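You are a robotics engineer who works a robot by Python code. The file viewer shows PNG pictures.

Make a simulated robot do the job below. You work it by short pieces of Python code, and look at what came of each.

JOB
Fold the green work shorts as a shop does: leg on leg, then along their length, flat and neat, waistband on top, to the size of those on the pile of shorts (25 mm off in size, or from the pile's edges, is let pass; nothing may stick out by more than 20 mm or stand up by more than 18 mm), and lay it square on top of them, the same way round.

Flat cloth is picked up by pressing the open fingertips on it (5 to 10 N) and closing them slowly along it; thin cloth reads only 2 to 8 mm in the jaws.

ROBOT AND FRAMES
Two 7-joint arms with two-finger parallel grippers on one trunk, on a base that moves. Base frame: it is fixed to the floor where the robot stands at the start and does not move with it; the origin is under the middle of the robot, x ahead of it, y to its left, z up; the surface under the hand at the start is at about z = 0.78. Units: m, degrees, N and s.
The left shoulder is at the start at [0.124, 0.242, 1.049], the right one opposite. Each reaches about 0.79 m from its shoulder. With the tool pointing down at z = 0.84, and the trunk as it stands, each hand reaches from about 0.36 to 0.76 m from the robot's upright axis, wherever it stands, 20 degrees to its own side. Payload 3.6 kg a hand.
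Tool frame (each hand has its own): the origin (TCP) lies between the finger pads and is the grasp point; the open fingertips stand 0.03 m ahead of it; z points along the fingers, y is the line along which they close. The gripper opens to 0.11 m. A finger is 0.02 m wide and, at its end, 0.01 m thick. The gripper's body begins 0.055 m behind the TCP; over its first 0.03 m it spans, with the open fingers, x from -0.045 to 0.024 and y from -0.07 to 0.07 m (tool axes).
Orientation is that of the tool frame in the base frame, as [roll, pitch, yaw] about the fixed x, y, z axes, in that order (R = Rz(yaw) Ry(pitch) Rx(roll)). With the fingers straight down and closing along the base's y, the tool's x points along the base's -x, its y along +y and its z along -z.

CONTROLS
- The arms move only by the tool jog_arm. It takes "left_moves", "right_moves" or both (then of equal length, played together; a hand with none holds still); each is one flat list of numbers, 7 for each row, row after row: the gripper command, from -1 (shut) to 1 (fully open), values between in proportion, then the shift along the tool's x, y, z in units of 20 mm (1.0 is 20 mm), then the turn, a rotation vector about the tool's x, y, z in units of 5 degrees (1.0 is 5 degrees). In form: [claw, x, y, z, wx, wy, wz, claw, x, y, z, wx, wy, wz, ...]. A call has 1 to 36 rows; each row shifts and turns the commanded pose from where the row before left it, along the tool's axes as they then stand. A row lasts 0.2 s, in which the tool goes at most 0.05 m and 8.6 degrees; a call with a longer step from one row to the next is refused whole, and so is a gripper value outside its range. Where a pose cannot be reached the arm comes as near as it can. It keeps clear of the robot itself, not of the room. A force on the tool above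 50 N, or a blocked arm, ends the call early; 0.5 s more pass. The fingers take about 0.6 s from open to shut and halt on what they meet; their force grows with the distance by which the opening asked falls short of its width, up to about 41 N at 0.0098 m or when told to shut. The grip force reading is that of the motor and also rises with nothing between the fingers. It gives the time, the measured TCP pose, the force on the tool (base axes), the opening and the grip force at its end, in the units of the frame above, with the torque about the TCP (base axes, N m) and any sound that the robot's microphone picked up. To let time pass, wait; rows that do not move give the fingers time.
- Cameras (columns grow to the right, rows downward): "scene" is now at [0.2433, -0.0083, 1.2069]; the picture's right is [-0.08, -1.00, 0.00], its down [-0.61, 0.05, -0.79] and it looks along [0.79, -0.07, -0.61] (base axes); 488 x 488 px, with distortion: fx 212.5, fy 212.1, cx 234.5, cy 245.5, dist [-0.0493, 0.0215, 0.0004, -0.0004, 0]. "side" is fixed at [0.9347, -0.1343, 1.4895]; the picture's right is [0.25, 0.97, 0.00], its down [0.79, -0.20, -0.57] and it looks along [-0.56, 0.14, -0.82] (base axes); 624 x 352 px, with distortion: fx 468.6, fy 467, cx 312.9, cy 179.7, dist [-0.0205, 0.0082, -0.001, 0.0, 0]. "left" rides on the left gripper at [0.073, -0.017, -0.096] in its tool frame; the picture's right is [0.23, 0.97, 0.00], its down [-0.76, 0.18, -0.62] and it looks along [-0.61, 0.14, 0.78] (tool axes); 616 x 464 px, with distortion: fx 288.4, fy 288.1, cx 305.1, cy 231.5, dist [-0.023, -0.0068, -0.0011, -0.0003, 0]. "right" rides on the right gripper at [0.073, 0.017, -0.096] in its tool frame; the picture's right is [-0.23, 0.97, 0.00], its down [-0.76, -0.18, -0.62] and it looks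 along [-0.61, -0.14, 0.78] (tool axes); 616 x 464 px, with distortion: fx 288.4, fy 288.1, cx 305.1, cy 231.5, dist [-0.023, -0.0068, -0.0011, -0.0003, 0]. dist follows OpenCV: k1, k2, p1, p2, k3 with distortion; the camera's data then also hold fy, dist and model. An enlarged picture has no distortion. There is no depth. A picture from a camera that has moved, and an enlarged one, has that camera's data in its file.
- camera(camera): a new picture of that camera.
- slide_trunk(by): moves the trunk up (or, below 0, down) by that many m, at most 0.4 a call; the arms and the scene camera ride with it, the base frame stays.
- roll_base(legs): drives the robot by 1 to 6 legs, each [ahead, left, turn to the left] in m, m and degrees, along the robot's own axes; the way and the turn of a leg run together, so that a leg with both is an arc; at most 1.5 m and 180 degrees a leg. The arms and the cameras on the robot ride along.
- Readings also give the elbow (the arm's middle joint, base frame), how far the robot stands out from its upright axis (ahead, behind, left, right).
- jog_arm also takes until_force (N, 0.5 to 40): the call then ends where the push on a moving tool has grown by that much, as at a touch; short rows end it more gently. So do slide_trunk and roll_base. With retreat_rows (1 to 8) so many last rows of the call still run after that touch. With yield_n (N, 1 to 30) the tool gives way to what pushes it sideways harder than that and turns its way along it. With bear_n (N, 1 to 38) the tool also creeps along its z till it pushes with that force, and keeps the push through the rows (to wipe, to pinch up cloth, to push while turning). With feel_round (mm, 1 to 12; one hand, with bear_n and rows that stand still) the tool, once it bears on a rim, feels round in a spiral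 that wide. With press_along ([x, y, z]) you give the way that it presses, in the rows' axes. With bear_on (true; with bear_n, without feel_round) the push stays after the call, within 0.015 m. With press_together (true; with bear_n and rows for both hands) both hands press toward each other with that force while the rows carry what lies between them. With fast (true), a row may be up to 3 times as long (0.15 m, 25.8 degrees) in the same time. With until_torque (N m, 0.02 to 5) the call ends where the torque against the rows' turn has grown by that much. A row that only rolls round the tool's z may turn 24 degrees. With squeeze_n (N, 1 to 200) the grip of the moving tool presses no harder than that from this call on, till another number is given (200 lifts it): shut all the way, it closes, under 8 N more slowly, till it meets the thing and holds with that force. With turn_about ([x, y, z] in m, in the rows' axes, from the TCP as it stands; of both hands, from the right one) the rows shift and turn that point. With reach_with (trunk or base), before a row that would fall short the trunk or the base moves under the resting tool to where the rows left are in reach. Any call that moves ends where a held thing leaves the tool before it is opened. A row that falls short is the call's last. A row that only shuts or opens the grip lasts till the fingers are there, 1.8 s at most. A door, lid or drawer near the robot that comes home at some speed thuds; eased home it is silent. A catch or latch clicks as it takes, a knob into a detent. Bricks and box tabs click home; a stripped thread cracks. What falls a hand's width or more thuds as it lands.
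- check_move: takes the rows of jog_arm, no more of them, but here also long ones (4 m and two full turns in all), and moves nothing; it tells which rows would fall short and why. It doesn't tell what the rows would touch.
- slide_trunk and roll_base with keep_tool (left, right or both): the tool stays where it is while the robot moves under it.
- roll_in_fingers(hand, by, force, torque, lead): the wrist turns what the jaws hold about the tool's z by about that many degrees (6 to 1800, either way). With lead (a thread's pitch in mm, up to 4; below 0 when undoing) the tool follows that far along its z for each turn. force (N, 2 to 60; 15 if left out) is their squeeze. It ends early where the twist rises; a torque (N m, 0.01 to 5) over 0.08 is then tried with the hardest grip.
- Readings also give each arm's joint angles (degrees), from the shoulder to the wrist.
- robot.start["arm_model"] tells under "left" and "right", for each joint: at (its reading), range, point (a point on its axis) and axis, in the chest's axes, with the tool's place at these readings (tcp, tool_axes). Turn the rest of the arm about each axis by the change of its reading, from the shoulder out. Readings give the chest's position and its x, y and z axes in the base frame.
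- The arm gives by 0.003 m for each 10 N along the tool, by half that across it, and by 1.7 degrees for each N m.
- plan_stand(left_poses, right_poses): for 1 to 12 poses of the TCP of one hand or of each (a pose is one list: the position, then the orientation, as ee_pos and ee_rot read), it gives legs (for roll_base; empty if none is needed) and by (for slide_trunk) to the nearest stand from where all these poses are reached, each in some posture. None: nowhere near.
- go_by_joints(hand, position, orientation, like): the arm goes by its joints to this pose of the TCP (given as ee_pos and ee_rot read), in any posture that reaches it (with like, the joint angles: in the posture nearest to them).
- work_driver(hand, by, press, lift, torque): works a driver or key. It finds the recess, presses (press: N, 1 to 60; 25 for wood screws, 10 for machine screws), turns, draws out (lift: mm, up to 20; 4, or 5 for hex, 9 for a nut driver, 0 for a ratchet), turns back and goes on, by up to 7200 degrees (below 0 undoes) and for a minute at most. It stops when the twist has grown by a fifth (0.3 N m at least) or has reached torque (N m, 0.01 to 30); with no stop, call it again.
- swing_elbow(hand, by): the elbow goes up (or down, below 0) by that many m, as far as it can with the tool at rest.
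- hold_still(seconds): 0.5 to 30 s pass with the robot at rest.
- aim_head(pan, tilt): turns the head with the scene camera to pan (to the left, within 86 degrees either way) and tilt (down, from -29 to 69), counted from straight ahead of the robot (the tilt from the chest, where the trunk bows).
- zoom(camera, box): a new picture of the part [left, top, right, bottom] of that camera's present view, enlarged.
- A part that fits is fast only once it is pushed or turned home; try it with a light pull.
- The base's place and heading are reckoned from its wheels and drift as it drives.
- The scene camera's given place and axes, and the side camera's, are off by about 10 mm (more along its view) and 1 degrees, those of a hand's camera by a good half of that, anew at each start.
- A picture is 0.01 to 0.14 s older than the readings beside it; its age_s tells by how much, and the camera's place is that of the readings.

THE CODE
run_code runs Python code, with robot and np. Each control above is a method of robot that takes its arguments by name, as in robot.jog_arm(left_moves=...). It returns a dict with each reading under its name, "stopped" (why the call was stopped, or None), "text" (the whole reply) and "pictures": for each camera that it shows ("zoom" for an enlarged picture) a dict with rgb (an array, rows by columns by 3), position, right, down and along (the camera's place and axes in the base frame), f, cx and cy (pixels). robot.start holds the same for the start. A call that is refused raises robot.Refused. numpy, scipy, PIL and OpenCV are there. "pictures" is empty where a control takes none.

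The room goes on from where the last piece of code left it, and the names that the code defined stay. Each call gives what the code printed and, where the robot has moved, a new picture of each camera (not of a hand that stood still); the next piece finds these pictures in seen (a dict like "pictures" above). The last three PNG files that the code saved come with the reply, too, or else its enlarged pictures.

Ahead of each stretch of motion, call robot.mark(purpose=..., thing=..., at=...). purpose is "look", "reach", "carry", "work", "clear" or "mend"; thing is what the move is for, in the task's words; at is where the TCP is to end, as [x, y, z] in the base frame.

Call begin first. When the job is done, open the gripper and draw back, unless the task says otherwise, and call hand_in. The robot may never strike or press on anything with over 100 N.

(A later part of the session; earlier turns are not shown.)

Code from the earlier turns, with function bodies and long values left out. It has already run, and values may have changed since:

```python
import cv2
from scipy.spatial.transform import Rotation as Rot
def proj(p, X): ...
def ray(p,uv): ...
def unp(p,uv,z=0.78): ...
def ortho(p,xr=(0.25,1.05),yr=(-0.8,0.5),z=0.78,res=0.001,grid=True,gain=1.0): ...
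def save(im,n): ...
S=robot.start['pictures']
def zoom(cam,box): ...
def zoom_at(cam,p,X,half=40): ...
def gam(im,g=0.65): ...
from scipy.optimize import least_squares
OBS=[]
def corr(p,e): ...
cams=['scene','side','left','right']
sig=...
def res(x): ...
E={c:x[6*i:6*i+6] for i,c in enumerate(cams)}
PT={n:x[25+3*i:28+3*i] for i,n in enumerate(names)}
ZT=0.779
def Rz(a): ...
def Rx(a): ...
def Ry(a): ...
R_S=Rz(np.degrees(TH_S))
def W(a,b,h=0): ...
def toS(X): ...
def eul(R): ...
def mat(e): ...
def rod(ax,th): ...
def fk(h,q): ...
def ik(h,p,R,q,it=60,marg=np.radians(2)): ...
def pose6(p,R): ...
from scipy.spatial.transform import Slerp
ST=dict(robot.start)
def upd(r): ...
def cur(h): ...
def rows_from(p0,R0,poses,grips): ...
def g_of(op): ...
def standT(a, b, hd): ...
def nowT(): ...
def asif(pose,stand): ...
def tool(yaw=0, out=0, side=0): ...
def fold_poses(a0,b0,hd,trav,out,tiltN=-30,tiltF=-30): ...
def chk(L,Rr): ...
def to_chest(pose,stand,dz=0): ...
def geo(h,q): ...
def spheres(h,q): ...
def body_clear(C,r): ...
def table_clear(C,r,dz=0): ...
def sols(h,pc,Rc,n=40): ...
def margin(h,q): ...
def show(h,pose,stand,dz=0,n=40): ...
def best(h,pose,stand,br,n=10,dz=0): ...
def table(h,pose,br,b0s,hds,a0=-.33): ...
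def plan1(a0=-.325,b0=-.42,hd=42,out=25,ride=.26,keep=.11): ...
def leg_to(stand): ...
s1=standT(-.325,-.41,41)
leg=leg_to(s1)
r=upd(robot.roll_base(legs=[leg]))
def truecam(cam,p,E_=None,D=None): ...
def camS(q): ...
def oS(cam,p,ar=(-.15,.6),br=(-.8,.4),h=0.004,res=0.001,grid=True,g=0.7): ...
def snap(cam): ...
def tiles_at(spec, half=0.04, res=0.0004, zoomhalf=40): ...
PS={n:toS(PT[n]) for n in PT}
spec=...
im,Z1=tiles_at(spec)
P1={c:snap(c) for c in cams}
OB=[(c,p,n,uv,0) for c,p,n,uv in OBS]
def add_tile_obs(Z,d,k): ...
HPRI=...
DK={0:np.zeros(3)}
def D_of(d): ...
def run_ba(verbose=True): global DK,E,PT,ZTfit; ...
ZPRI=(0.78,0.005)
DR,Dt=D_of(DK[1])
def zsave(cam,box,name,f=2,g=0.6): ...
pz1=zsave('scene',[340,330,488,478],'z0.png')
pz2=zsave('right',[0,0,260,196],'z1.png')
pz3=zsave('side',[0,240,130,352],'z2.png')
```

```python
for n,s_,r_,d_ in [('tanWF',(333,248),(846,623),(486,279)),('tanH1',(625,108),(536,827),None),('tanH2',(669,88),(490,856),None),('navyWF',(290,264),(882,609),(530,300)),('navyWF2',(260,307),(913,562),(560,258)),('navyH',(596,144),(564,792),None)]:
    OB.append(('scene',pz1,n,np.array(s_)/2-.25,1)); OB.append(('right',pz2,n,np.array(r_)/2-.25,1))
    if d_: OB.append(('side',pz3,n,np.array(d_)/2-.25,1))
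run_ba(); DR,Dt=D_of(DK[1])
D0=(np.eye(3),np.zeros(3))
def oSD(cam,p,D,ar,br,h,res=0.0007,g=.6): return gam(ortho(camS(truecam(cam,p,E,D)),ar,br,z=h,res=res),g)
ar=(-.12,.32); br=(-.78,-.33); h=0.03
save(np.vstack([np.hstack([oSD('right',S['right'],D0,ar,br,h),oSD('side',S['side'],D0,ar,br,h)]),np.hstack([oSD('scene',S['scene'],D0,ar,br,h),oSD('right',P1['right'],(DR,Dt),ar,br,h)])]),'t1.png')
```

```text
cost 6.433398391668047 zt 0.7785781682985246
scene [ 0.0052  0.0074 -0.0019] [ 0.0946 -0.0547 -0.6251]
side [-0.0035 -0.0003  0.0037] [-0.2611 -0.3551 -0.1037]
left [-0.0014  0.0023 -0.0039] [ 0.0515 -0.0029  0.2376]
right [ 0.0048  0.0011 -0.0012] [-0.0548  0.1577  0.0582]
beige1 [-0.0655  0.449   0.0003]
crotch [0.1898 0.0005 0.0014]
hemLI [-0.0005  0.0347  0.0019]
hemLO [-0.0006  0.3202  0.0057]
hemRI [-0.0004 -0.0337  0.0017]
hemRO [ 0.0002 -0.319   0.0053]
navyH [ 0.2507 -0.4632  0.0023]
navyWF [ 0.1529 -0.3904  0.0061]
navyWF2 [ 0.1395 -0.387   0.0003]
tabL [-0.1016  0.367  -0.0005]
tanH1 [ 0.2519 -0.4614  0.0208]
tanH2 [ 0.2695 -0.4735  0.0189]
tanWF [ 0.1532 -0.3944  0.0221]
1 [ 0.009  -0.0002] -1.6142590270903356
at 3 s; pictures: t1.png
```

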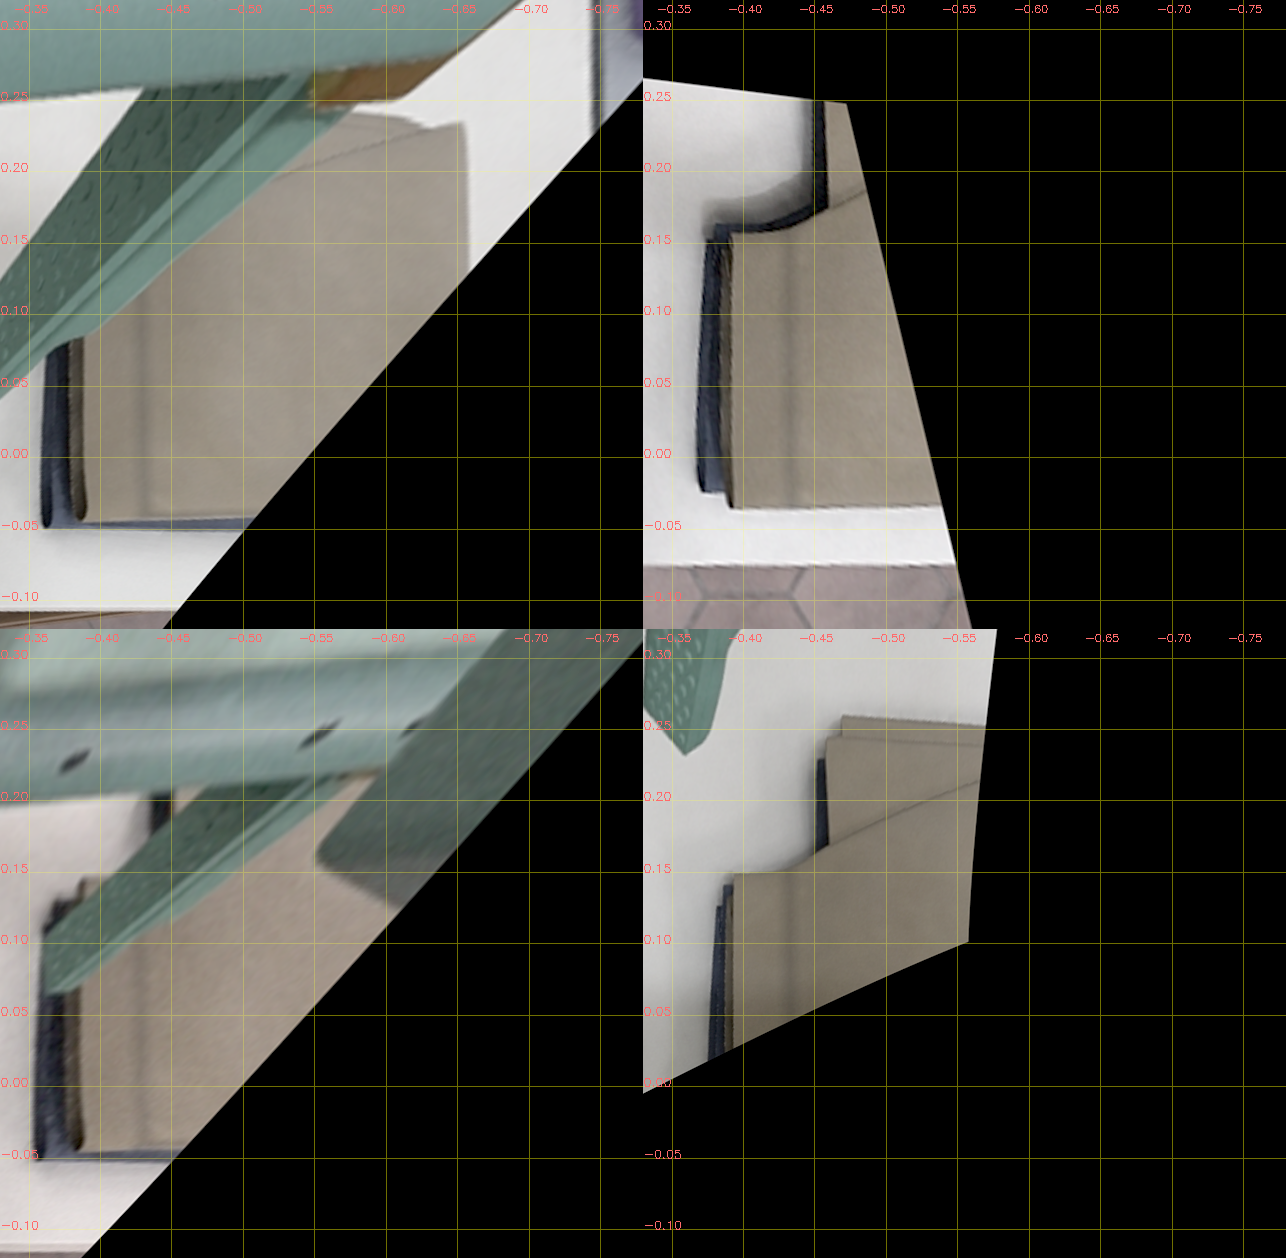

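```python
def reck(pose):
    p,R=pose; return DR.T@(p-Dt),DR.T@R
def tru(h):
    p,R=cur(h); return DR@p+Dt,DR@R
def where(h):
    p,R=tru(h); z=R_S.T@R[:,2]; y=R_S.T@R[:,1]
    return f"{h}: S={toS(p).round(4)} tip={toS(p+0.03*R[:,2]).round(4)} z={z.round(3)} y={y.round(3)} open={ST[h+'_opening']} gripF={ST[h+'_gripper_force']} F={ST[h+'_force']} q={ST[h+'_joint angles']}"
from scipy.interpolate import PchipInterpolator, CubicSpline
def path(h,way,n,ease=True,ts=None):
    # way: true poses; smooth path from the present pose; returns n reckoned poses
    P=[cur(h)]+[reck(w) for w in way]
    pos=np.array([p for p,_ in P]); rots=Rot.from_matrix([R for _,R in P])
    if ts is None:
        d=np.linalg.norm(np.diff(pos,axis=0),axis=1)+0.15*(rots[1:]*rots[:-1].inv()).magnitude()+1e-6
        ts=np.r_[0,np.cumsum(d)]/d.sum()
    u=np.arange(1,n+1)/n
    if ease: u=0.4*u+0.6*(0.5-0.5*np.cos(np.pi*u))
    u=np.clip(u,0,1); ts=np.array(ts,float); ts[-1]=1
    f=PchipInterpolator(ts,pos) if len(pos)>2 else (lambda u:pos[0]+np.outer(u,pos[1]-pos[0]))
    return list(zip(f(u),Slerp(ts,rots)(u).as_matrix()))
GR={'left':1.0,'right':1.0}
def go(L=None,R=None,n=10,gl=None,gr=None,check=True,ts=None,ease=True,dry=False,**kw):
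    a={}; newg={}
    for h,way,g in(('left',L,gl),('right',R,gr)):
        if way is None: continue
        if g is None: g=[GR[h]]*n
        elif np.isscalar(g): g=list(np.linspace(GR[h],g,n+1)[1:])
        a[h+'_moves']=rows_from(*cur(h),path(h,way,n,ease,ts),g); newg[h]=float(g[-1])
    if check or dry:
        t=robot.check_move(**a)['text']
        if dry: print(t); return a
        if 'every row' not in t: print('NOT MOVED:',t); return None
    r=upd(robot.jog_arm(**a,**kw)); GR.update(newg)
    print('stopped:',r['stopped'],'t',r['t'])
    for h in newg: print(where(h))
    extra=[l for l in r['text'].split('\n') if not l.startswith(('left_','right_','t:','trunk','robot x','stands','chest','head'))]
    if extra: print(extra)
    return r
def mark(purpose,thing,X): robot.mark(purpose=purpose,thing=thing,at=[float(v) for v in DR.T@(np.array(X)-Dt)])
print(where('left')); print(where('right'))
OUT=25
mark('reach','green work shorts: hem corner and waistband end of the right leg',W(.026,-.291,.034))
n=16
r=go(L=[(W(.01,-.13,.24),tool(yaw=22)),(W(.026,-.291,.075),tool())],R=[(W(.29,-.22,.20),tool(yaw=15,out=15)),(W(.445,-.173,.08),tool(out=OUT))],n=n,gl=g_of(.042),gr=g_of(.046))
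```

```text
left: S=[-0.0117  0.0323  0.3055] tip=[-0.0117  0.0325  0.2755] z=[-0.001  0.004 -1.   ] y=[-0.652  0.758  0.003] open=0.11 gripF=0.1 F=[0.1, 0.1, 0.0] q=[140.1, 26.6, -95.7, 86.5, 163.6, -126.3, 105.9]
right: S=[ 0.059  -0.2835  0.2461] tip=[ 0.0589 -0.2834  0.2161] z=[-0.002  0.003 -1.   ] y=[-0.644  0.765  0.003] open=0.11 gripF=0.1 F=[0.1, 0.3, -0.1] q=[128.4, 44.9, -76.6, 129.0, -104.4, 126.5, -135.2]
stopped: None t 6.9
left: S=[ 0.0257 -0.2914  0.0755] tip=[ 0.0255 -0.2914  0.0455] z=[-0.005  0.002 -1.   ] y=[0.003 1.    0.002] open=0.0421 gripF=0.0 F=[0.0, -0.1, -0.1] q=[112.9, -15.2, -94.7, 95.3, 126.4, -100.5, 100.3]
right: S=[ 0.4452 -0.1744  0.0802] tip=[ 0.4579 -0.1744  0.053 ] z=[ 0.423 -0.001 -0.906] y=[-0.001  1.    -0.002] open=0.046 gripF=0.0 F=[0.5, -0.6, 1.6] q=[108.0, 30.6, -95.9, 56.3, -136.9, 91.4, -137.5]
["left joints allow a turn about the tool's z of: [300.0, -100.0]", "right joints allow a turn about the tool's z of: [320.0, -40.0]"]
at 7 s; pictures: scene, right, left, side
```

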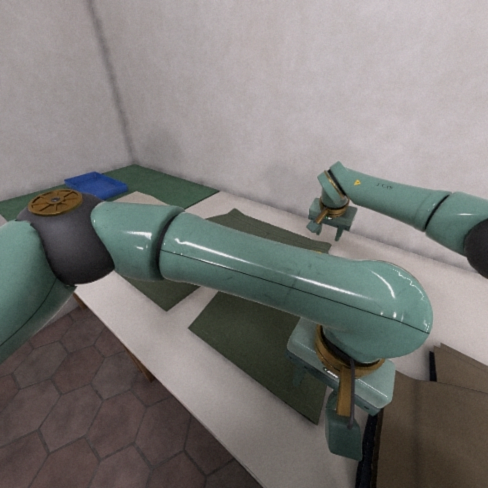

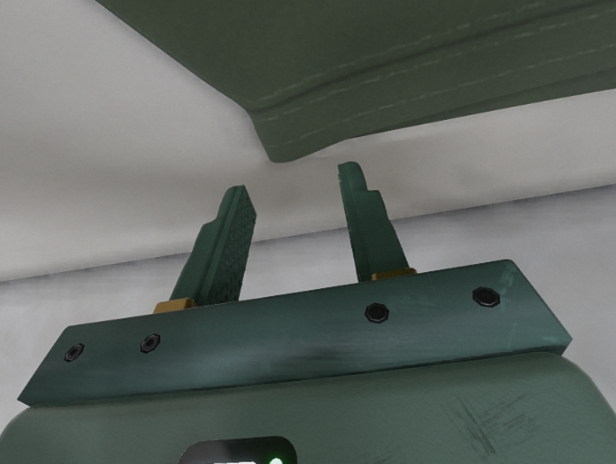

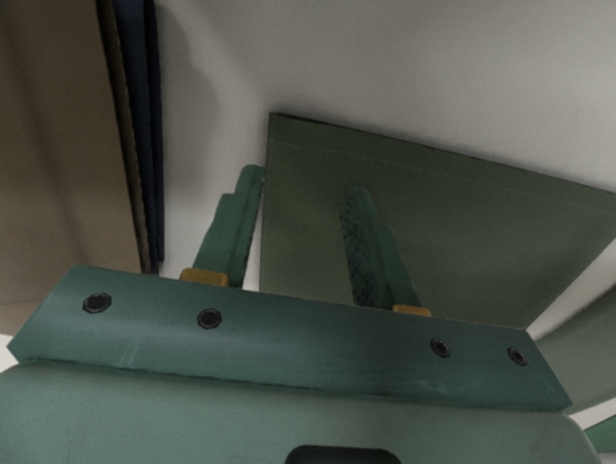

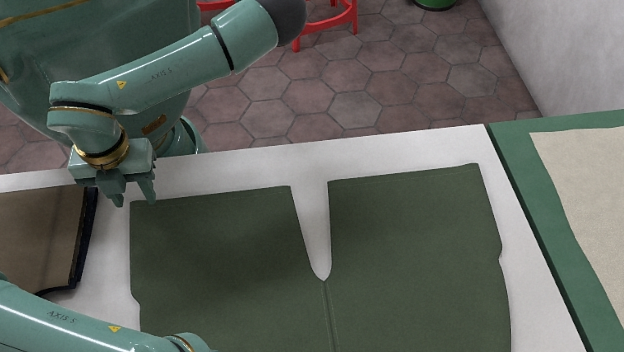

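```python
def draw_fingers(cam,p,h,f=2):
    im=cv2.resize(gam(p['rgb'],.6),None,fx=f,fy=f,interpolation=cv2.INTER_CUBIC); q=truecam(cam,p); P,R=tru(h); o=ST[h+'_opening']/2
    for s in(-1,1):
        pts=[P+R@np.array([x,s*o,z]) for x,z in[(.01,0),(.01,.03),(-.01,.03),(-.01,0)]]
        uv=(proj(q,np.array(pts))[0]+.5)*f-.5; cv2.polylines(im,[np.int32(uv*16)],True,(255,0,0),1,cv2.LINE_AA,4)
    return im
pl=zoom('left',[190,80,450,276]); pr=zoom('right',[170,70,430,266])
save(np.vstack([draw_fingers('left',pl,'left',1.5),draw_fingers('right',pr,'right',1.5)]),'t1.png')
pl0=snap('left'); pr0=snap('right')
save(np.hstack([oS('left',pl0,(-.04,.12),(-.38,-.22),.005,.0003,True,.5),oS('right',pr0,(.36,.52),(-.26,-.10),.006,.0003,True,.5)]),'t2.png')
```

```text
at 7 s; pictures: t1.png, t2.png
```

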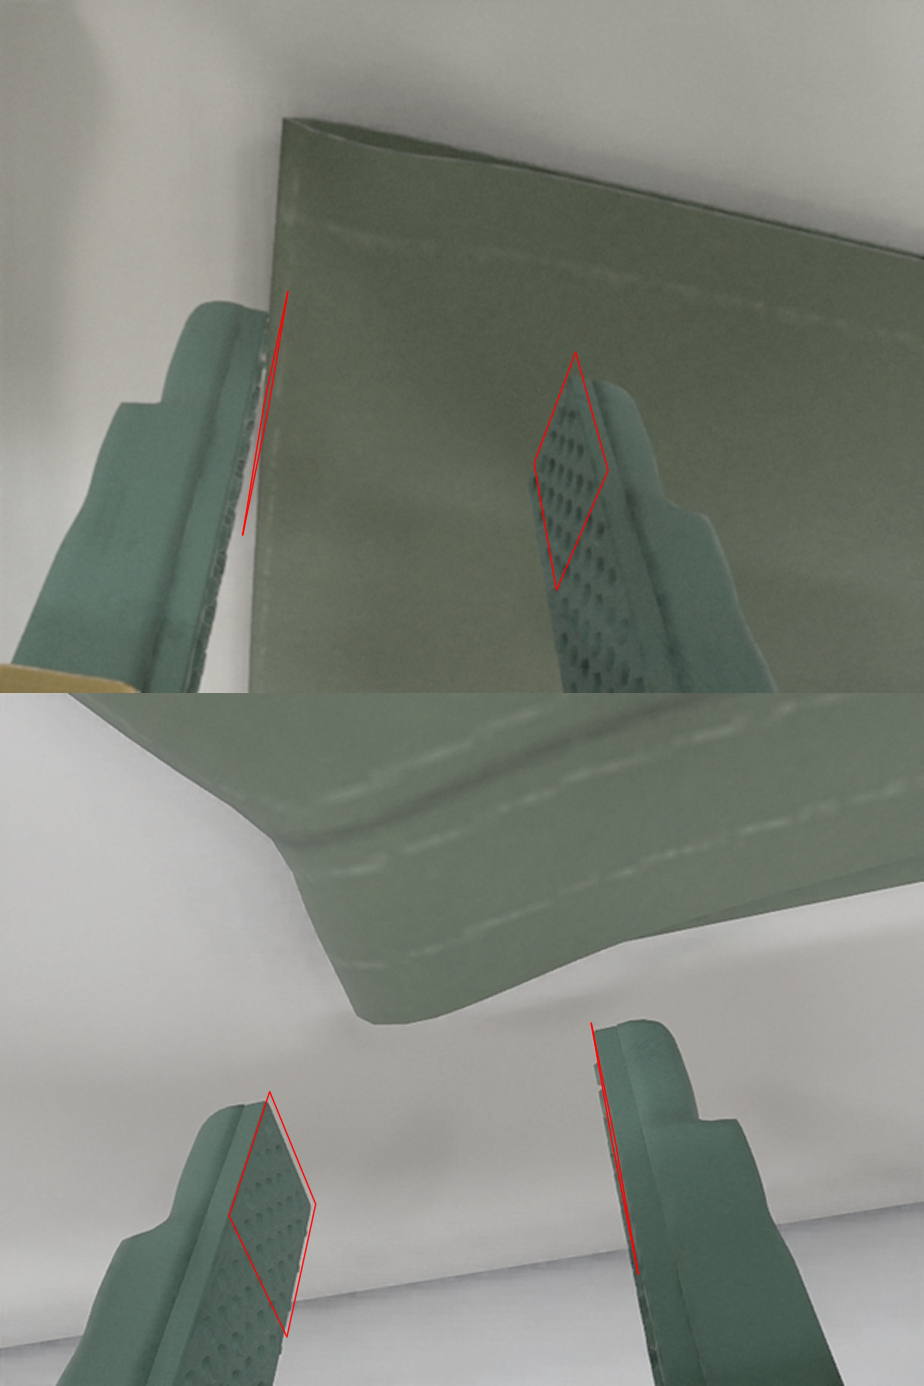

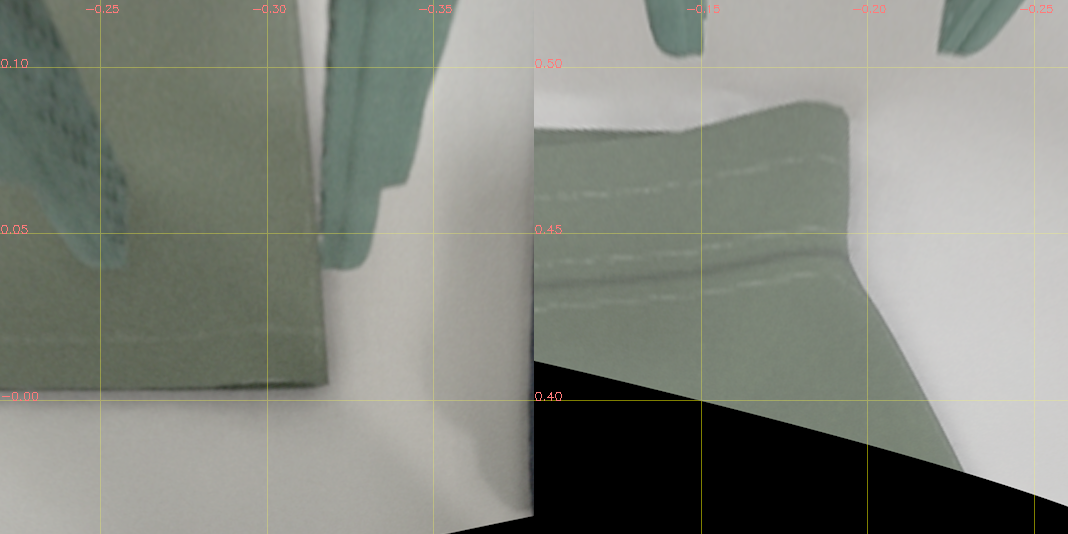

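```python
r=go(L=[(W(.025,-.2895,.040),tool())],R=[(W(.451,-.173,.043),tool(out=OUT))],n=5)
def still(h,n): return [GR[h],0,0,0,0,0,0]*n
r=upd(robot.jog_arm(left_moves=still('left',7),right_moves=still('right',7),bear_n=7))
print(r['text']); print(where('left')); print(where('right'))
```

```text
stopped: None t 8.4
left: S=[ 0.0252 -0.29    0.0397] tip=[ 0.0254 -0.29    0.0097] z=[ 0.005 -0.002 -1.   ] y=[ 0.002  1.    -0.002] open=0.0421 gripF=0.0 F=[0.1, -0.1, -0.2] q=[107.6, -14.9, -97.5, 95.7, 119.8, -98.6, 100.1]
right: S=[ 0.4506 -0.1724  0.0437] tip=[ 0.4632 -0.1725  0.0165] z=[ 0.423 -0.002 -0.906] y=[ 0.001  1.    -0.002] open=0.046 gripF=0.0 F=[0.4, -0.5, 1.2] q=[103.8, 28.9, -95.3, 52.3, -136.7, 86.7, -136.3]
["left joints allow a turn about the tool's z of: [300.0, -90.0]", "right joints allow a turn about the tool's z of: [320.0, -40.0]"]
t: 9.9
left_ee_pos: [0.4527, -0.3078, 0.8119]
left_ee_rot: [179.8, 0.5, 174.8]
left_force: [-0.1, 0.0, 7.9]
left_mean force: [0.33, -0.07, 3.34]
left_wrist_torque: [0.19, 0.01, 0.01]
left_opening: 0.0421
left_gripper_force: 0.0
left_joint angles: [106.8, -15.1, -98.3, 95.3, 118.7, -98.2, 99.8]
left_elbow: [0.3499, -0.041, 1.044]
right_ee_pos: [0.8888, -0.2286, 0.8198]
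right_ee_rot: [179.8, 25.0, 174.9]
right_force: [-1.2, -0.2, 5.6]
right_mean force: [-0.88, -0.62, 4.12]
right_wrist_torque: [0.15, 0.13, 0.08]
right_opening: 0.046
right_gripper_force: 0.1
right_joint angles: [103.2, 28.5, -94.9, 51.0, -136.4, 85.6, -136.6]
right_elbow: [0.633, -0.4489, 1.0271]
left joints allow a turn about the tool's z of: [300.0, -90.0]
right joints allow a turn about the tool's z of: [320.0, -40.0]
trunk travel left (down, up): [-0.168, 0.595]
robot x, y, heading: [0.0852, -0.3914, 35.3]
stands out: [0.78, 0.27, 0.31, 0.43]
chest position: [0.1713, -0.3299, 1.0538]
chest axes: [[0.7795, 0.5549, -0.2904], [-0.58, 0.8146, -0.0003], [0.2364, 0.1687, 0.9569]]
head pan, tilt: [-4.8, 37.9]
left: S=[ 0.0251 -0.29    0.0329] tip=[ 0.0254 -0.2899  0.0029] z=[ 0.009  0.003 -1.   ] y=[0.002 1.    0.003] open=0.0421 gripF=0.0 F=[-0.1, 0.0, 7.9] q=[106.8, -15.1, -98.3, 95.3, 118.7, -98.2, 99.8]
right: S=[ 0.4524 -0.1723  0.0408] tip=[ 0.4651 -0.1722  0.0136] z=[ 0.423  0.004 -0.906] y=[-0.002  1.     0.003] open=0.046 gripF=0.1 F=[-1.2, -0.2, 5.6] q=[103.2, 28.5, -94.9, 51.0, -136.4, 85.6, -136.6]
at 10 s; pictures: scene, right, left, side
```

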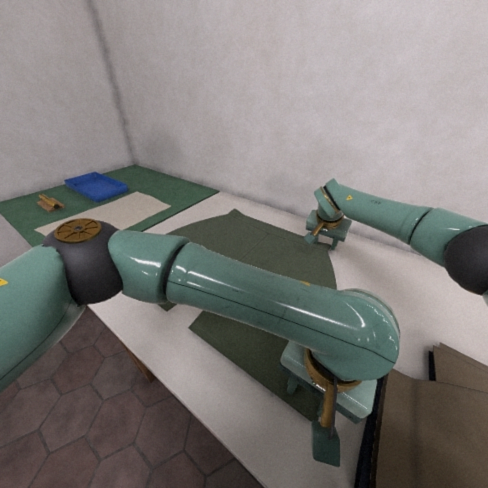

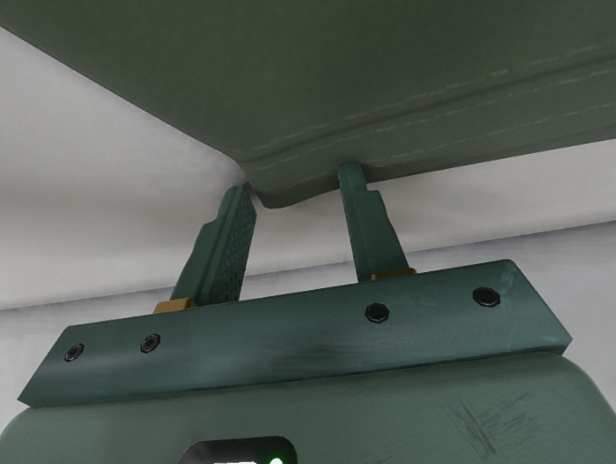

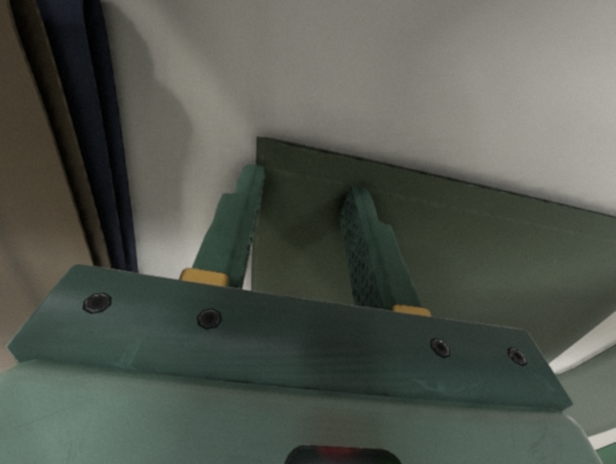

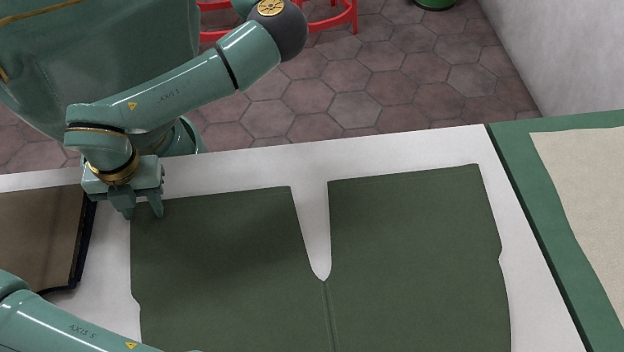

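```python
pl=zoom('left',[220,110,400,246]); pr=zoom('right',[200,120,380,256]); ps=zoom('side',[100,175,190,235])
save(np.vstack([np.hstack([gam(pl['rgb'],.5),gam(pr['rgb'],.5)]),np.hstack([gam(ps['rgb'],.6)[:,:616],gam(ps['rgb'],.6)[:,:616]*0])]),'t1.png')
```

```text
at 10 s; pictures: t1.png
```

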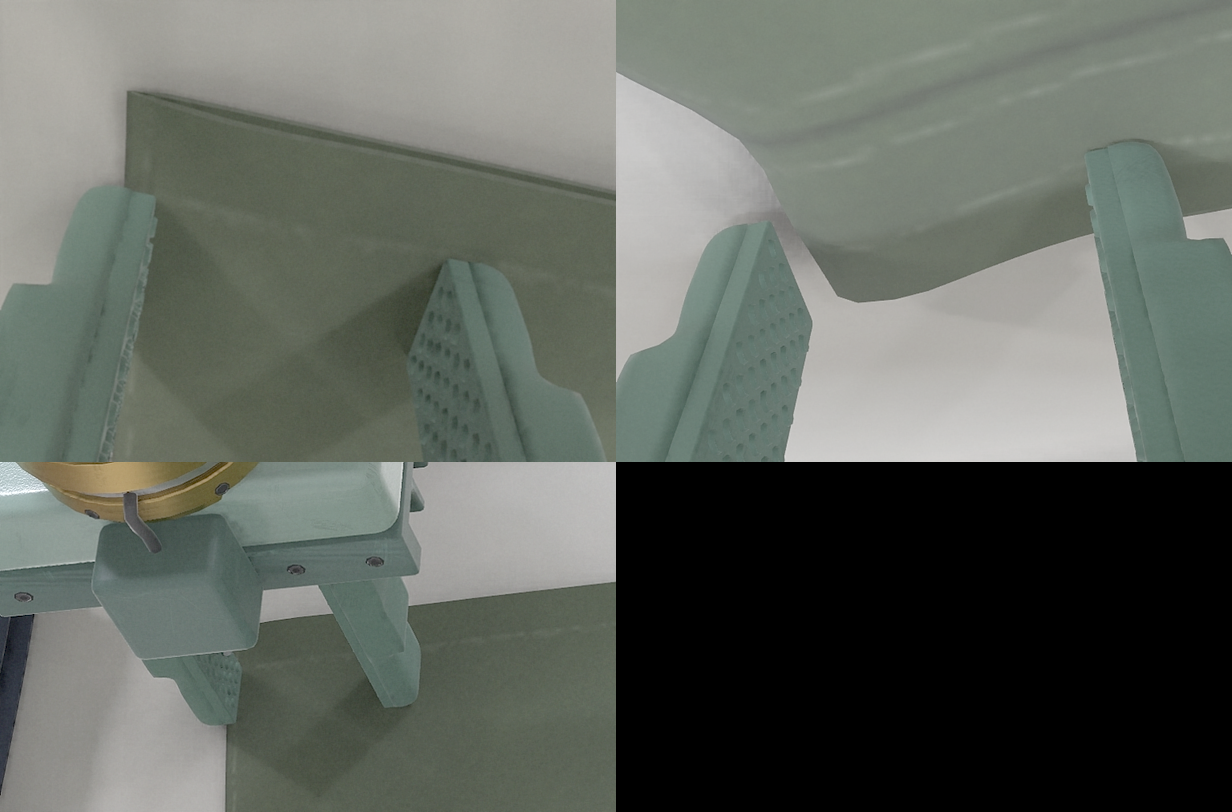

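```python
def rel_rows(h,steps):
    # steps: list of (grip, shift in shorts axes, rotvec in shorts axes [deg]); relative rows from the present pose
    p,R=cur(h); M=DR.T@R_S; poses=[]; g=[]
    for gg,d,w in steps:
        p=p+M@np.array(d,float); R=Rot.from_rotvec(M@np.array(w,float),degrees=True).as_matrix()@R; poses.append((p,R)); g.append(gg)
    return rows_from(*cur(h),poses,g)
Z3=(0,0,0)
mark('reach','pinch the right side edge of the green shorts',W(.025,-.27,.033))
r=upd(robot.jog_arm(left_moves=rel_rows('left',[(GR['left'],Z3,(2,0,0))]+[(GR['left'],Z3,Z3)]*2),right_moves=rel_rows('right',[(GR['right'],Z3,(2,0,0))]+[(GR['right'],Z3,Z3)]*2),bear_n=7))
for h in['left','right']: print(where(h),r[h+'_wrist_torque'])
def close_steps(op,n,db,end=0.0):
    ops=np.linspace(op,end,n+1)[1:]
    return [(g_of(o),np.array(db)/n,Z3) for o in ops]
r=upd(robot.jog_arm(left_moves=rel_rows('left',close_steps(.042,9,(0,.018,0))+[(-1,Z3,Z3)]*2),right_moves=rel_rows('right',close_steps(.046,9,(0,.018,0))+[(-1,Z3,Z3)]*2),bear_n=7))
GR.update(left=-1,right=-1); print(r['stopped'])
for h in['left','right']: print(where(h),r[h+'_wrist_torque'])
def closeups(name='t1.png',sbox=[100,175,190,235],lb=[220,110,400,246],rb=[200,120,380,256]):
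    pl=zoom('left',lb); pr=zoom('right',rb); ps=zoom('side',sbox)
    a=np.hstack([gam(pl['rgb'],.5),gam(pr['rgb'],.5)]); b=gam(ps['rgb'],.6); c=np.zeros((b.shape[0],a.shape[1],3),'uint8'); c[:,:b.shape[1]]=b
    save(np.vstack([a,c]),name)
closeups()
```

```text
left: S=[ 0.0249 -0.2904  0.0329] tip=[ 0.0251 -0.2895  0.0029] z=[ 0.007  0.03  -1.   ] y=[-0.002  1.     0.03 ] open=0.0421 gripF=0.6 F=[1.5, -1.4, 8.1] q=[107.8, -16.2, -99.0, 94.8, 119.4, -98.9, 100.9] [-0.15, -0.02, 0.0]
right: S=[ 0.4529 -0.1727  0.0398] tip=[ 0.4656 -0.1716  0.0126] z=[ 0.423  0.037 -0.905] y=[-0.     0.999  0.041] open=0.046 gripF=0.0 F=[-1.0, -0.9, 5.8] q=[102.7, 30.1, -93.8, 53.2, -136.2, 84.0, -134.8] [0.14, 0.17, 0.1]
None
left: S=[ 0.0251 -0.273   0.0333] tip=[ 0.0255 -0.2722  0.0033] z=[ 0.014  0.028 -1.   ] y=[0.001 1.    0.028] open=0.0082 gripF=9.5 F=[0.9, -2.1, 6.9] q=[107.8, -13.1, -99.0, 96.8, 118.6, -98.5, 99.6] [-0.08, -0.11, -0.03]
right: S=[ 0.4533 -0.1553  0.0401] tip=[ 0.466  -0.1543  0.0129] z=[ 0.423  0.033 -0.905] y=[0.006 0.999 0.04 ] open=0.0066 gripF=6.4 F=[-1.5, -2.4, 6.1] q=[102.6, 25.5, -93.7, 46.6, -135.3, 83.7, -136.4] [0.06, 0.12, 0.06]
at 13 s; pictures: scene, right, left, side, t1.png
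```

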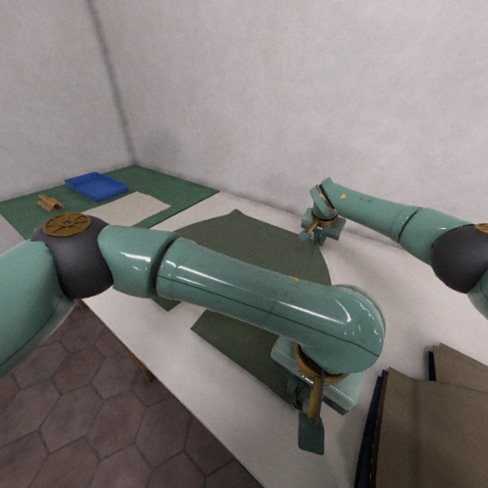

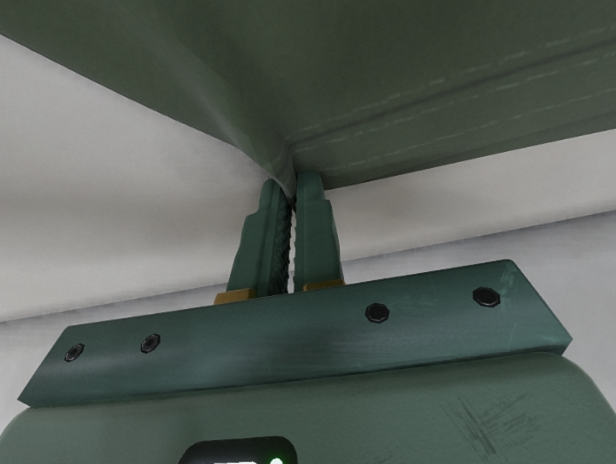

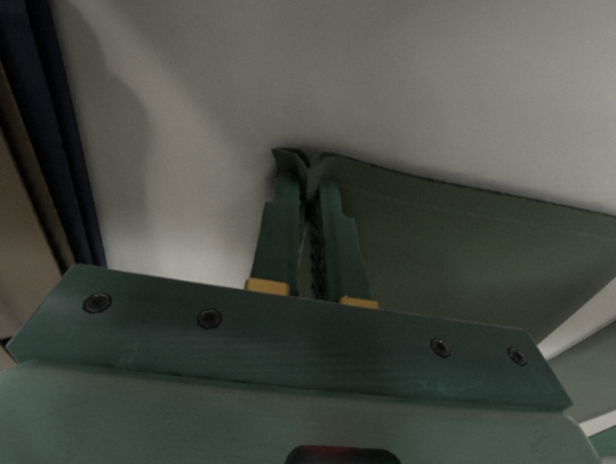

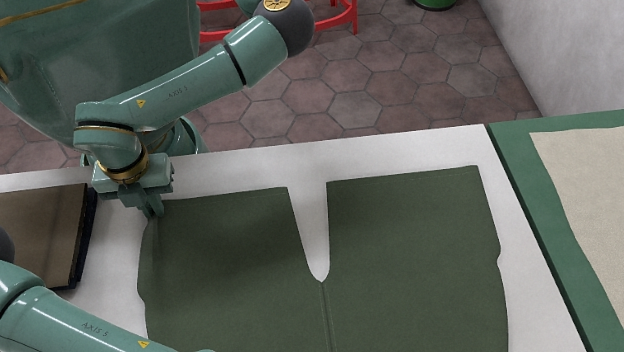

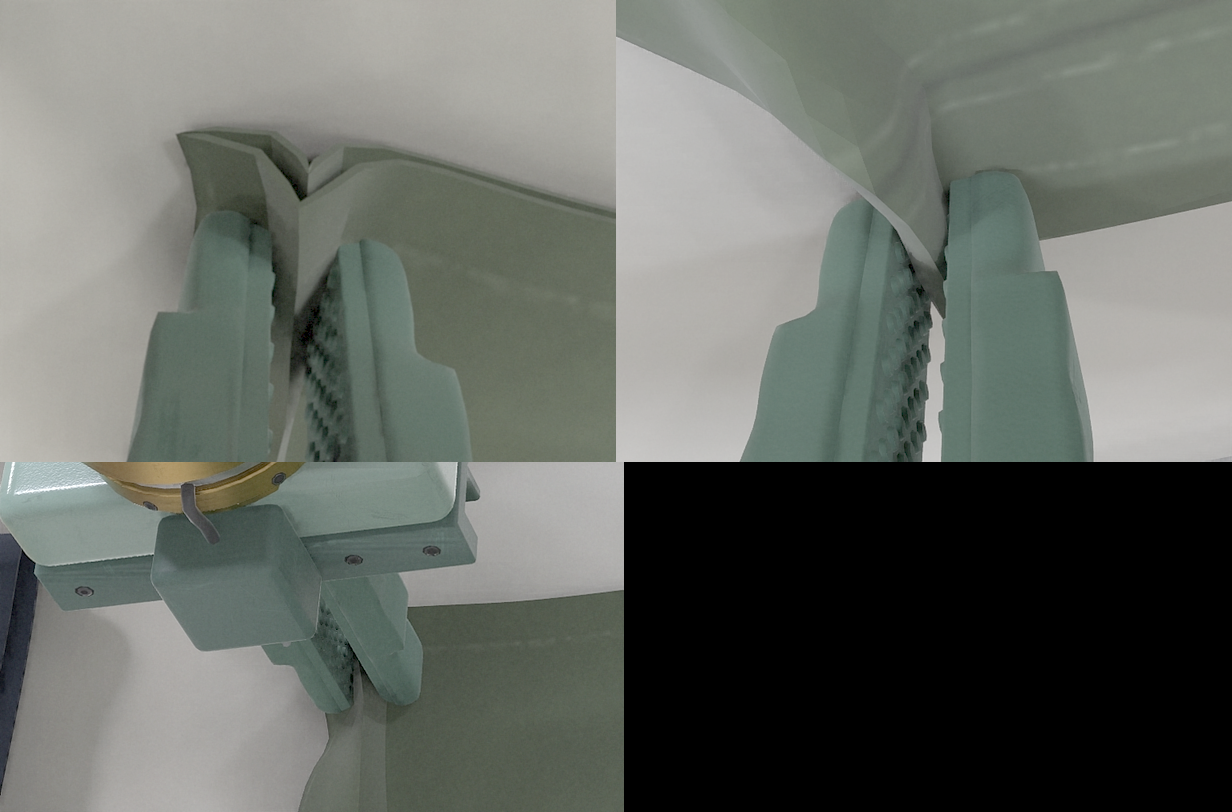

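```python
def tipP(a,b,h,R): return (W(a,b,h)-0.03*R[:,2],R)
r=upd(robot.jog_arm(left_moves=still('left',2),right_moves=still('right',2)))
for h in['left','right']: print(where(h))
mark('work','fold the right leg of the green shorts onto the left leg',W(.025,.27,.04))
r=go(L=[tipP(.025,-.258,.05,tool(side=2)),tipP(.025,-.22,.13,tool(side=1)),tipP(.025,-.17,.19,tool())],
     R=[tipP(.466,-.148,.035,tool(out=OUT,side=2)),tipP(.466,-.132,.07,tool(out=OUT,side=1)),tipP(.466,-.11,.10,tool(out=OUT))],n=12,ts=[0,.25,.65,1])
```

```text
left: S=[ 0.0251 -0.2729  0.0332] tip=[ 0.0255 -0.2721  0.0032] z=[ 0.014  0.028 -1.   ] y=[0.001 1.    0.028] open=0.0082 gripF=9.3 F=[0.9, -2.1, 7.1] q=[107.8, -13.1, -99.0, 96.8, 118.6, -98.5, 99.6]
right: S=[ 0.4533 -0.1553  0.0401] tip=[ 0.466  -0.1544  0.0129] z=[ 0.423  0.032 -0.906] y=[0.007 0.999 0.038] open=0.0066 gripF=6.8 F=[-1.4, -2.6, 6.2] q=[102.6, 25.5, -93.7, 46.6, -135.4, 83.7, -136.4]
stopped: None t 17.2
left: S=[ 0.0257 -0.1697  0.2171] tip=[ 0.0255 -0.1695  0.1871] z=[-0.009  0.007 -1.   ] y=[-0.004  1.     0.007] open=0.0043 gripF=41.0 F=[1.2, 0.0, -1.1] q=[128.0, 3.6, -86.2, 96.0, 149.3, -114.1, 90.9]
right: S=[ 0.4528 -0.11    0.1237] tip=[ 0.4654 -0.1099  0.0965] z=[ 0.421  0.004 -0.907] y=[-0.006  1.     0.002] open=0.0059 gripF=4.6 F=[-0.8, -0.1, 1.1] q=[109.3, 3.7, -86.2, 9.0, -138.1, 90.0, -159.1]
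["left joints allow a turn about the tool's z of: [300.0, -110.0]", "right joints allow a turn about the tool's z of: [0.0, 0.0]"]
at 18 s; pictures: scene, right, left, side
```

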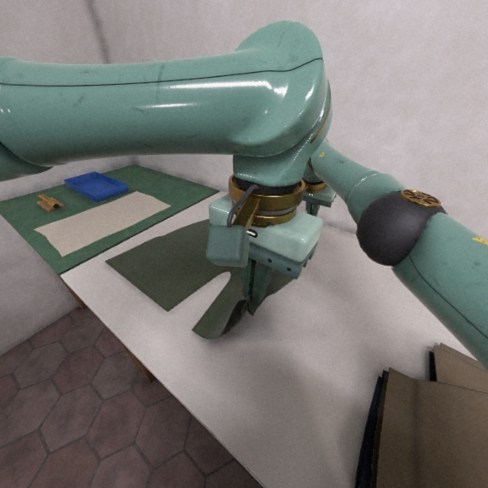

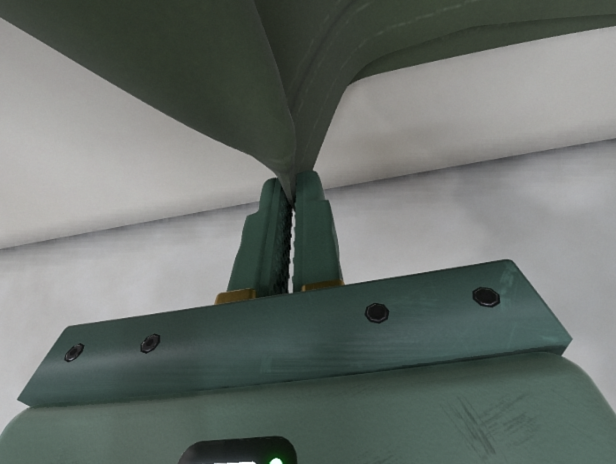

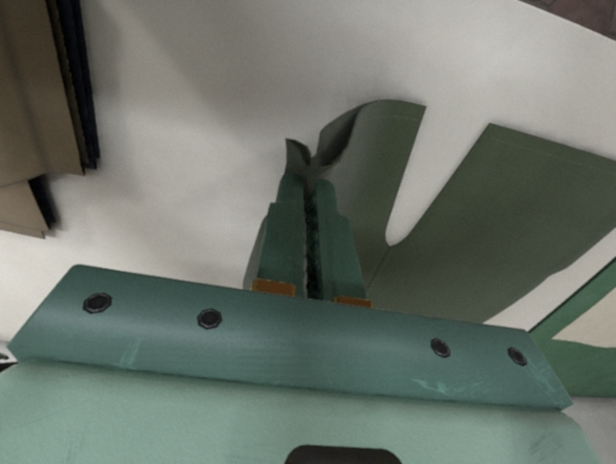

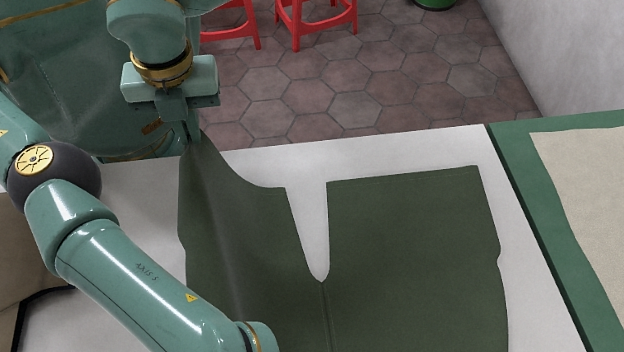

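```python
closeups(sbox=[90,110,430,352],lb=[180,60,480,286],rb=[100,0,460,271])
```

```text
at 18 s; pictures: t1.png
```

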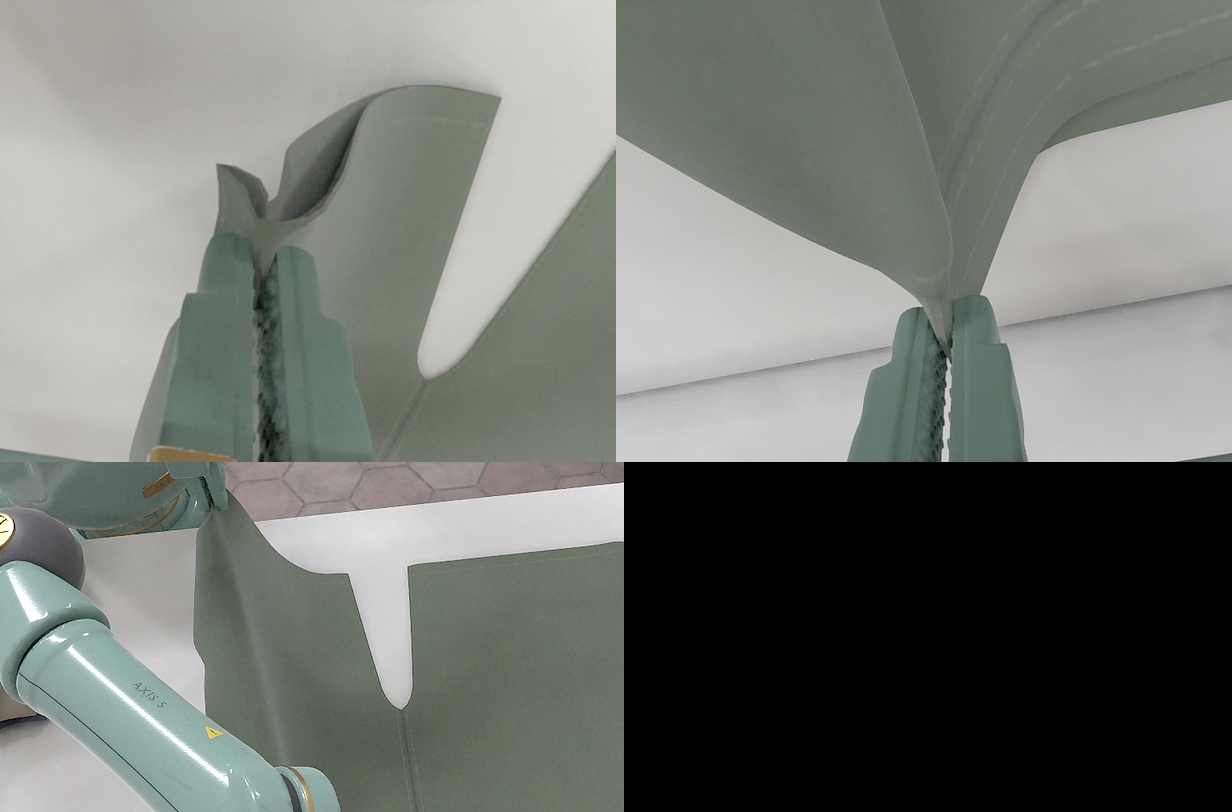

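```python
def standS():
    P,R=nowT(); P=DR@P+Dt; return toS(P)[:2],eul(R_S.T@DR@R)[2]
def leg_shift(da,db):
    P0,R0=nowT(); d=R0.T@DR.T@R_S@np.array([da,db,0]); return [round(float(d[0]),4),round(float(d[1]),4),0.0]
print(standS())
r=upd(robot.roll_base(legs=[leg_shift(0,.12)],keep_tool='right')); print(r['stopped'],standS())
for h in['left','right']: print(where(h))
ok=r['stopped'] is None and ST['right_opening']>0.002 and ST['left_opening']>0.002
if ok:
    r=upd(robot.roll_base(legs=[leg_shift(0,.21)])); print(r['stopped'],standS())
    for h in['left','right']: print(where(h))
else: print(r['text'])
```

```text
(array([-0.3335, -0.4058]), np.float64(40.40574097290966))
None (array([-0.3335, -0.4058]), np.float64(40.40574097290966))
left: S=[ 0.0257 -0.1697  0.2171] tip=[ 0.0255 -0.1696  0.1871] z=[-0.009  0.005 -1.   ] y=[-0.004  1.     0.005] open=0.0043 gripF=40.6 F=[1.0, 0.0, -1.0] q=[128.0, 3.6, -86.2, 96.0, 149.3, -114.1, 90.9]
right: S=[ 0.4528 -0.11    0.1237] tip=[ 0.4654 -0.1099  0.0965] z=[ 0.421  0.004 -0.907] y=[-0.006  1.     0.002] open=0.0059 gripF=4.3 F=[-0.8, -0.1, 1.0] q=[109.3, 3.7, -86.3, 9.0, -138.1, 90.0, -159.1]
None (array([-0.334 , -0.1971]), np.float64(41.105740972909665))
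left: S=[0.0215 0.0422 0.2172] tip=[0.0213 0.0424 0.1872] z=[-0.009  0.005 -1.   ] y=[-0.012  1.     0.005] open=0.0043 gripF=41.1 F=[0.7, -0.1, -0.7] q=[128.0, 3.6, -86.2, 96.0, 149.3, -114.1, 90.9]
right: S=[0.4481 0.1055 0.1235] tip=[0.4607 0.1057 0.0963] z=[ 0.421  0.008 -0.907] y=[-0.015  1.     0.002] open=0.0059 gripF=4.4 F=[-1.0, -0.6, 0.7] q=[109.3, 3.7, -86.3, 9.0, -138.1, 90.0, -159.1]
at 21 s; pictures: scene, right, left, side
```

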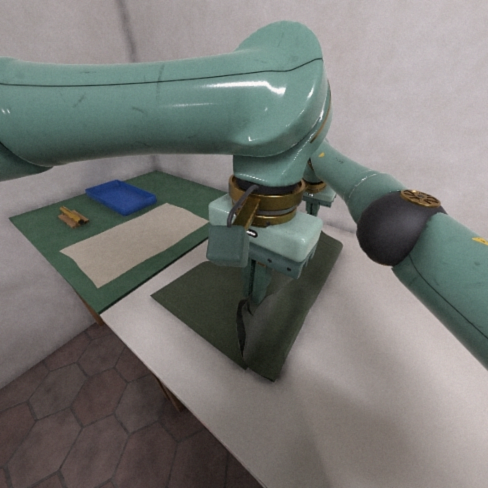

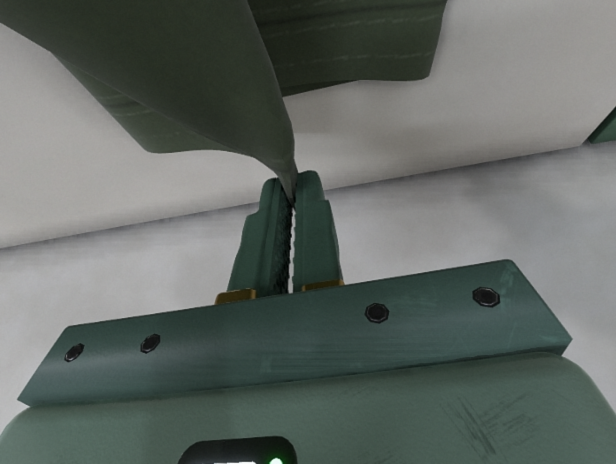

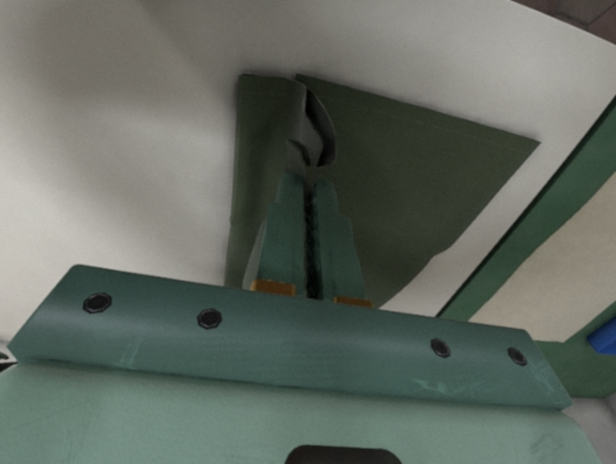

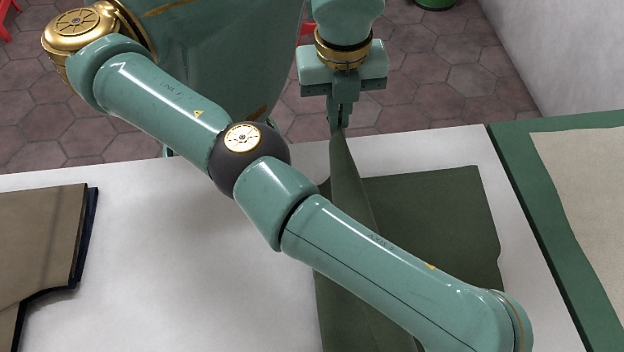

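```python
r=upd(robot.roll_base(legs=[leg_shift(0,.13)],keep_tool='right')); print(r['text']); print(standS())
for h in['left','right']: print(where(h))
```

```text
t: 22.9
left_ee_pos: [0.4795, 0.0279, 0.9962]
left_ee_rot: [179.7, -0.5, 175.6]
left_force: [0.8, 0.0, -0.9]
left_wrist_torque: [0.0, -0.04, -0.02]
left_opening: 0.0043
left_gripper_force: 41.0
left_joint angles: [127.8, 3.6, -86.3, 96.0, 149.1, -114.0, 90.8]
left_elbow: [0.303, 0.2541, 1.1631]
right_ee_pos: [0.9101, 0.0483, 0.9026]
right_ee_rot: [179.9, 24.8, 175.7]
right_force: [-1.1, -0.7, 0.7]
right_wrist_torque: [0.03, 0.12, 0.05]
right_opening: 0.0059
right_gripper_force: 4.3
right_joint angles: [109.3, 0.7, -87.7, 1.9, -134.8, 88.1, -162.4]
right_elbow: [0.5829, -0.097, 1.064]
trunk travel left (down, up): [-0.168, 0.595]
robot x, y, heading: [0.1041, -0.1802, 35.9]
stands out: [0.82, 0.31, 0.3, 0.34]
chest position: [0.1887, -0.1162, 1.0549]
chest axes: [[0.7747, 0.5617, -0.2903], [-0.587, 0.8096, -0.0001], [0.235, 0.1705, 0.9569]]
head pan, tilt: [-4.8, 37.9]
cut short: leg 1
(array([-0.3334, -0.1939]), np.float64(41.00574097290967))
left: S=[0.0219 0.0468 0.2172] tip=[0.0217 0.0469 0.1872] z=[-0.009  0.005 -1.   ] y=[-0.012  1.     0.005] open=0.0043 gripF=41.0 F=[0.8, 0.0, -0.9] q=[127.8, 3.6, -86.3, 96.0, 149.1, -114.0, 90.8]
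right: S=[0.449  0.1054 0.1236] tip=[0.4616 0.1057 0.0964] z=[ 0.419  0.008 -0.908] y=[-0.015  1.     0.002] open=0.0059 gripF=4.3 F=[-1.1, -0.7, 0.7] q=[109.3, 0.7, -87.7, 1.9, -134.8, 88.1, -162.4]
at 23 s; pictures: scene, left, side
```

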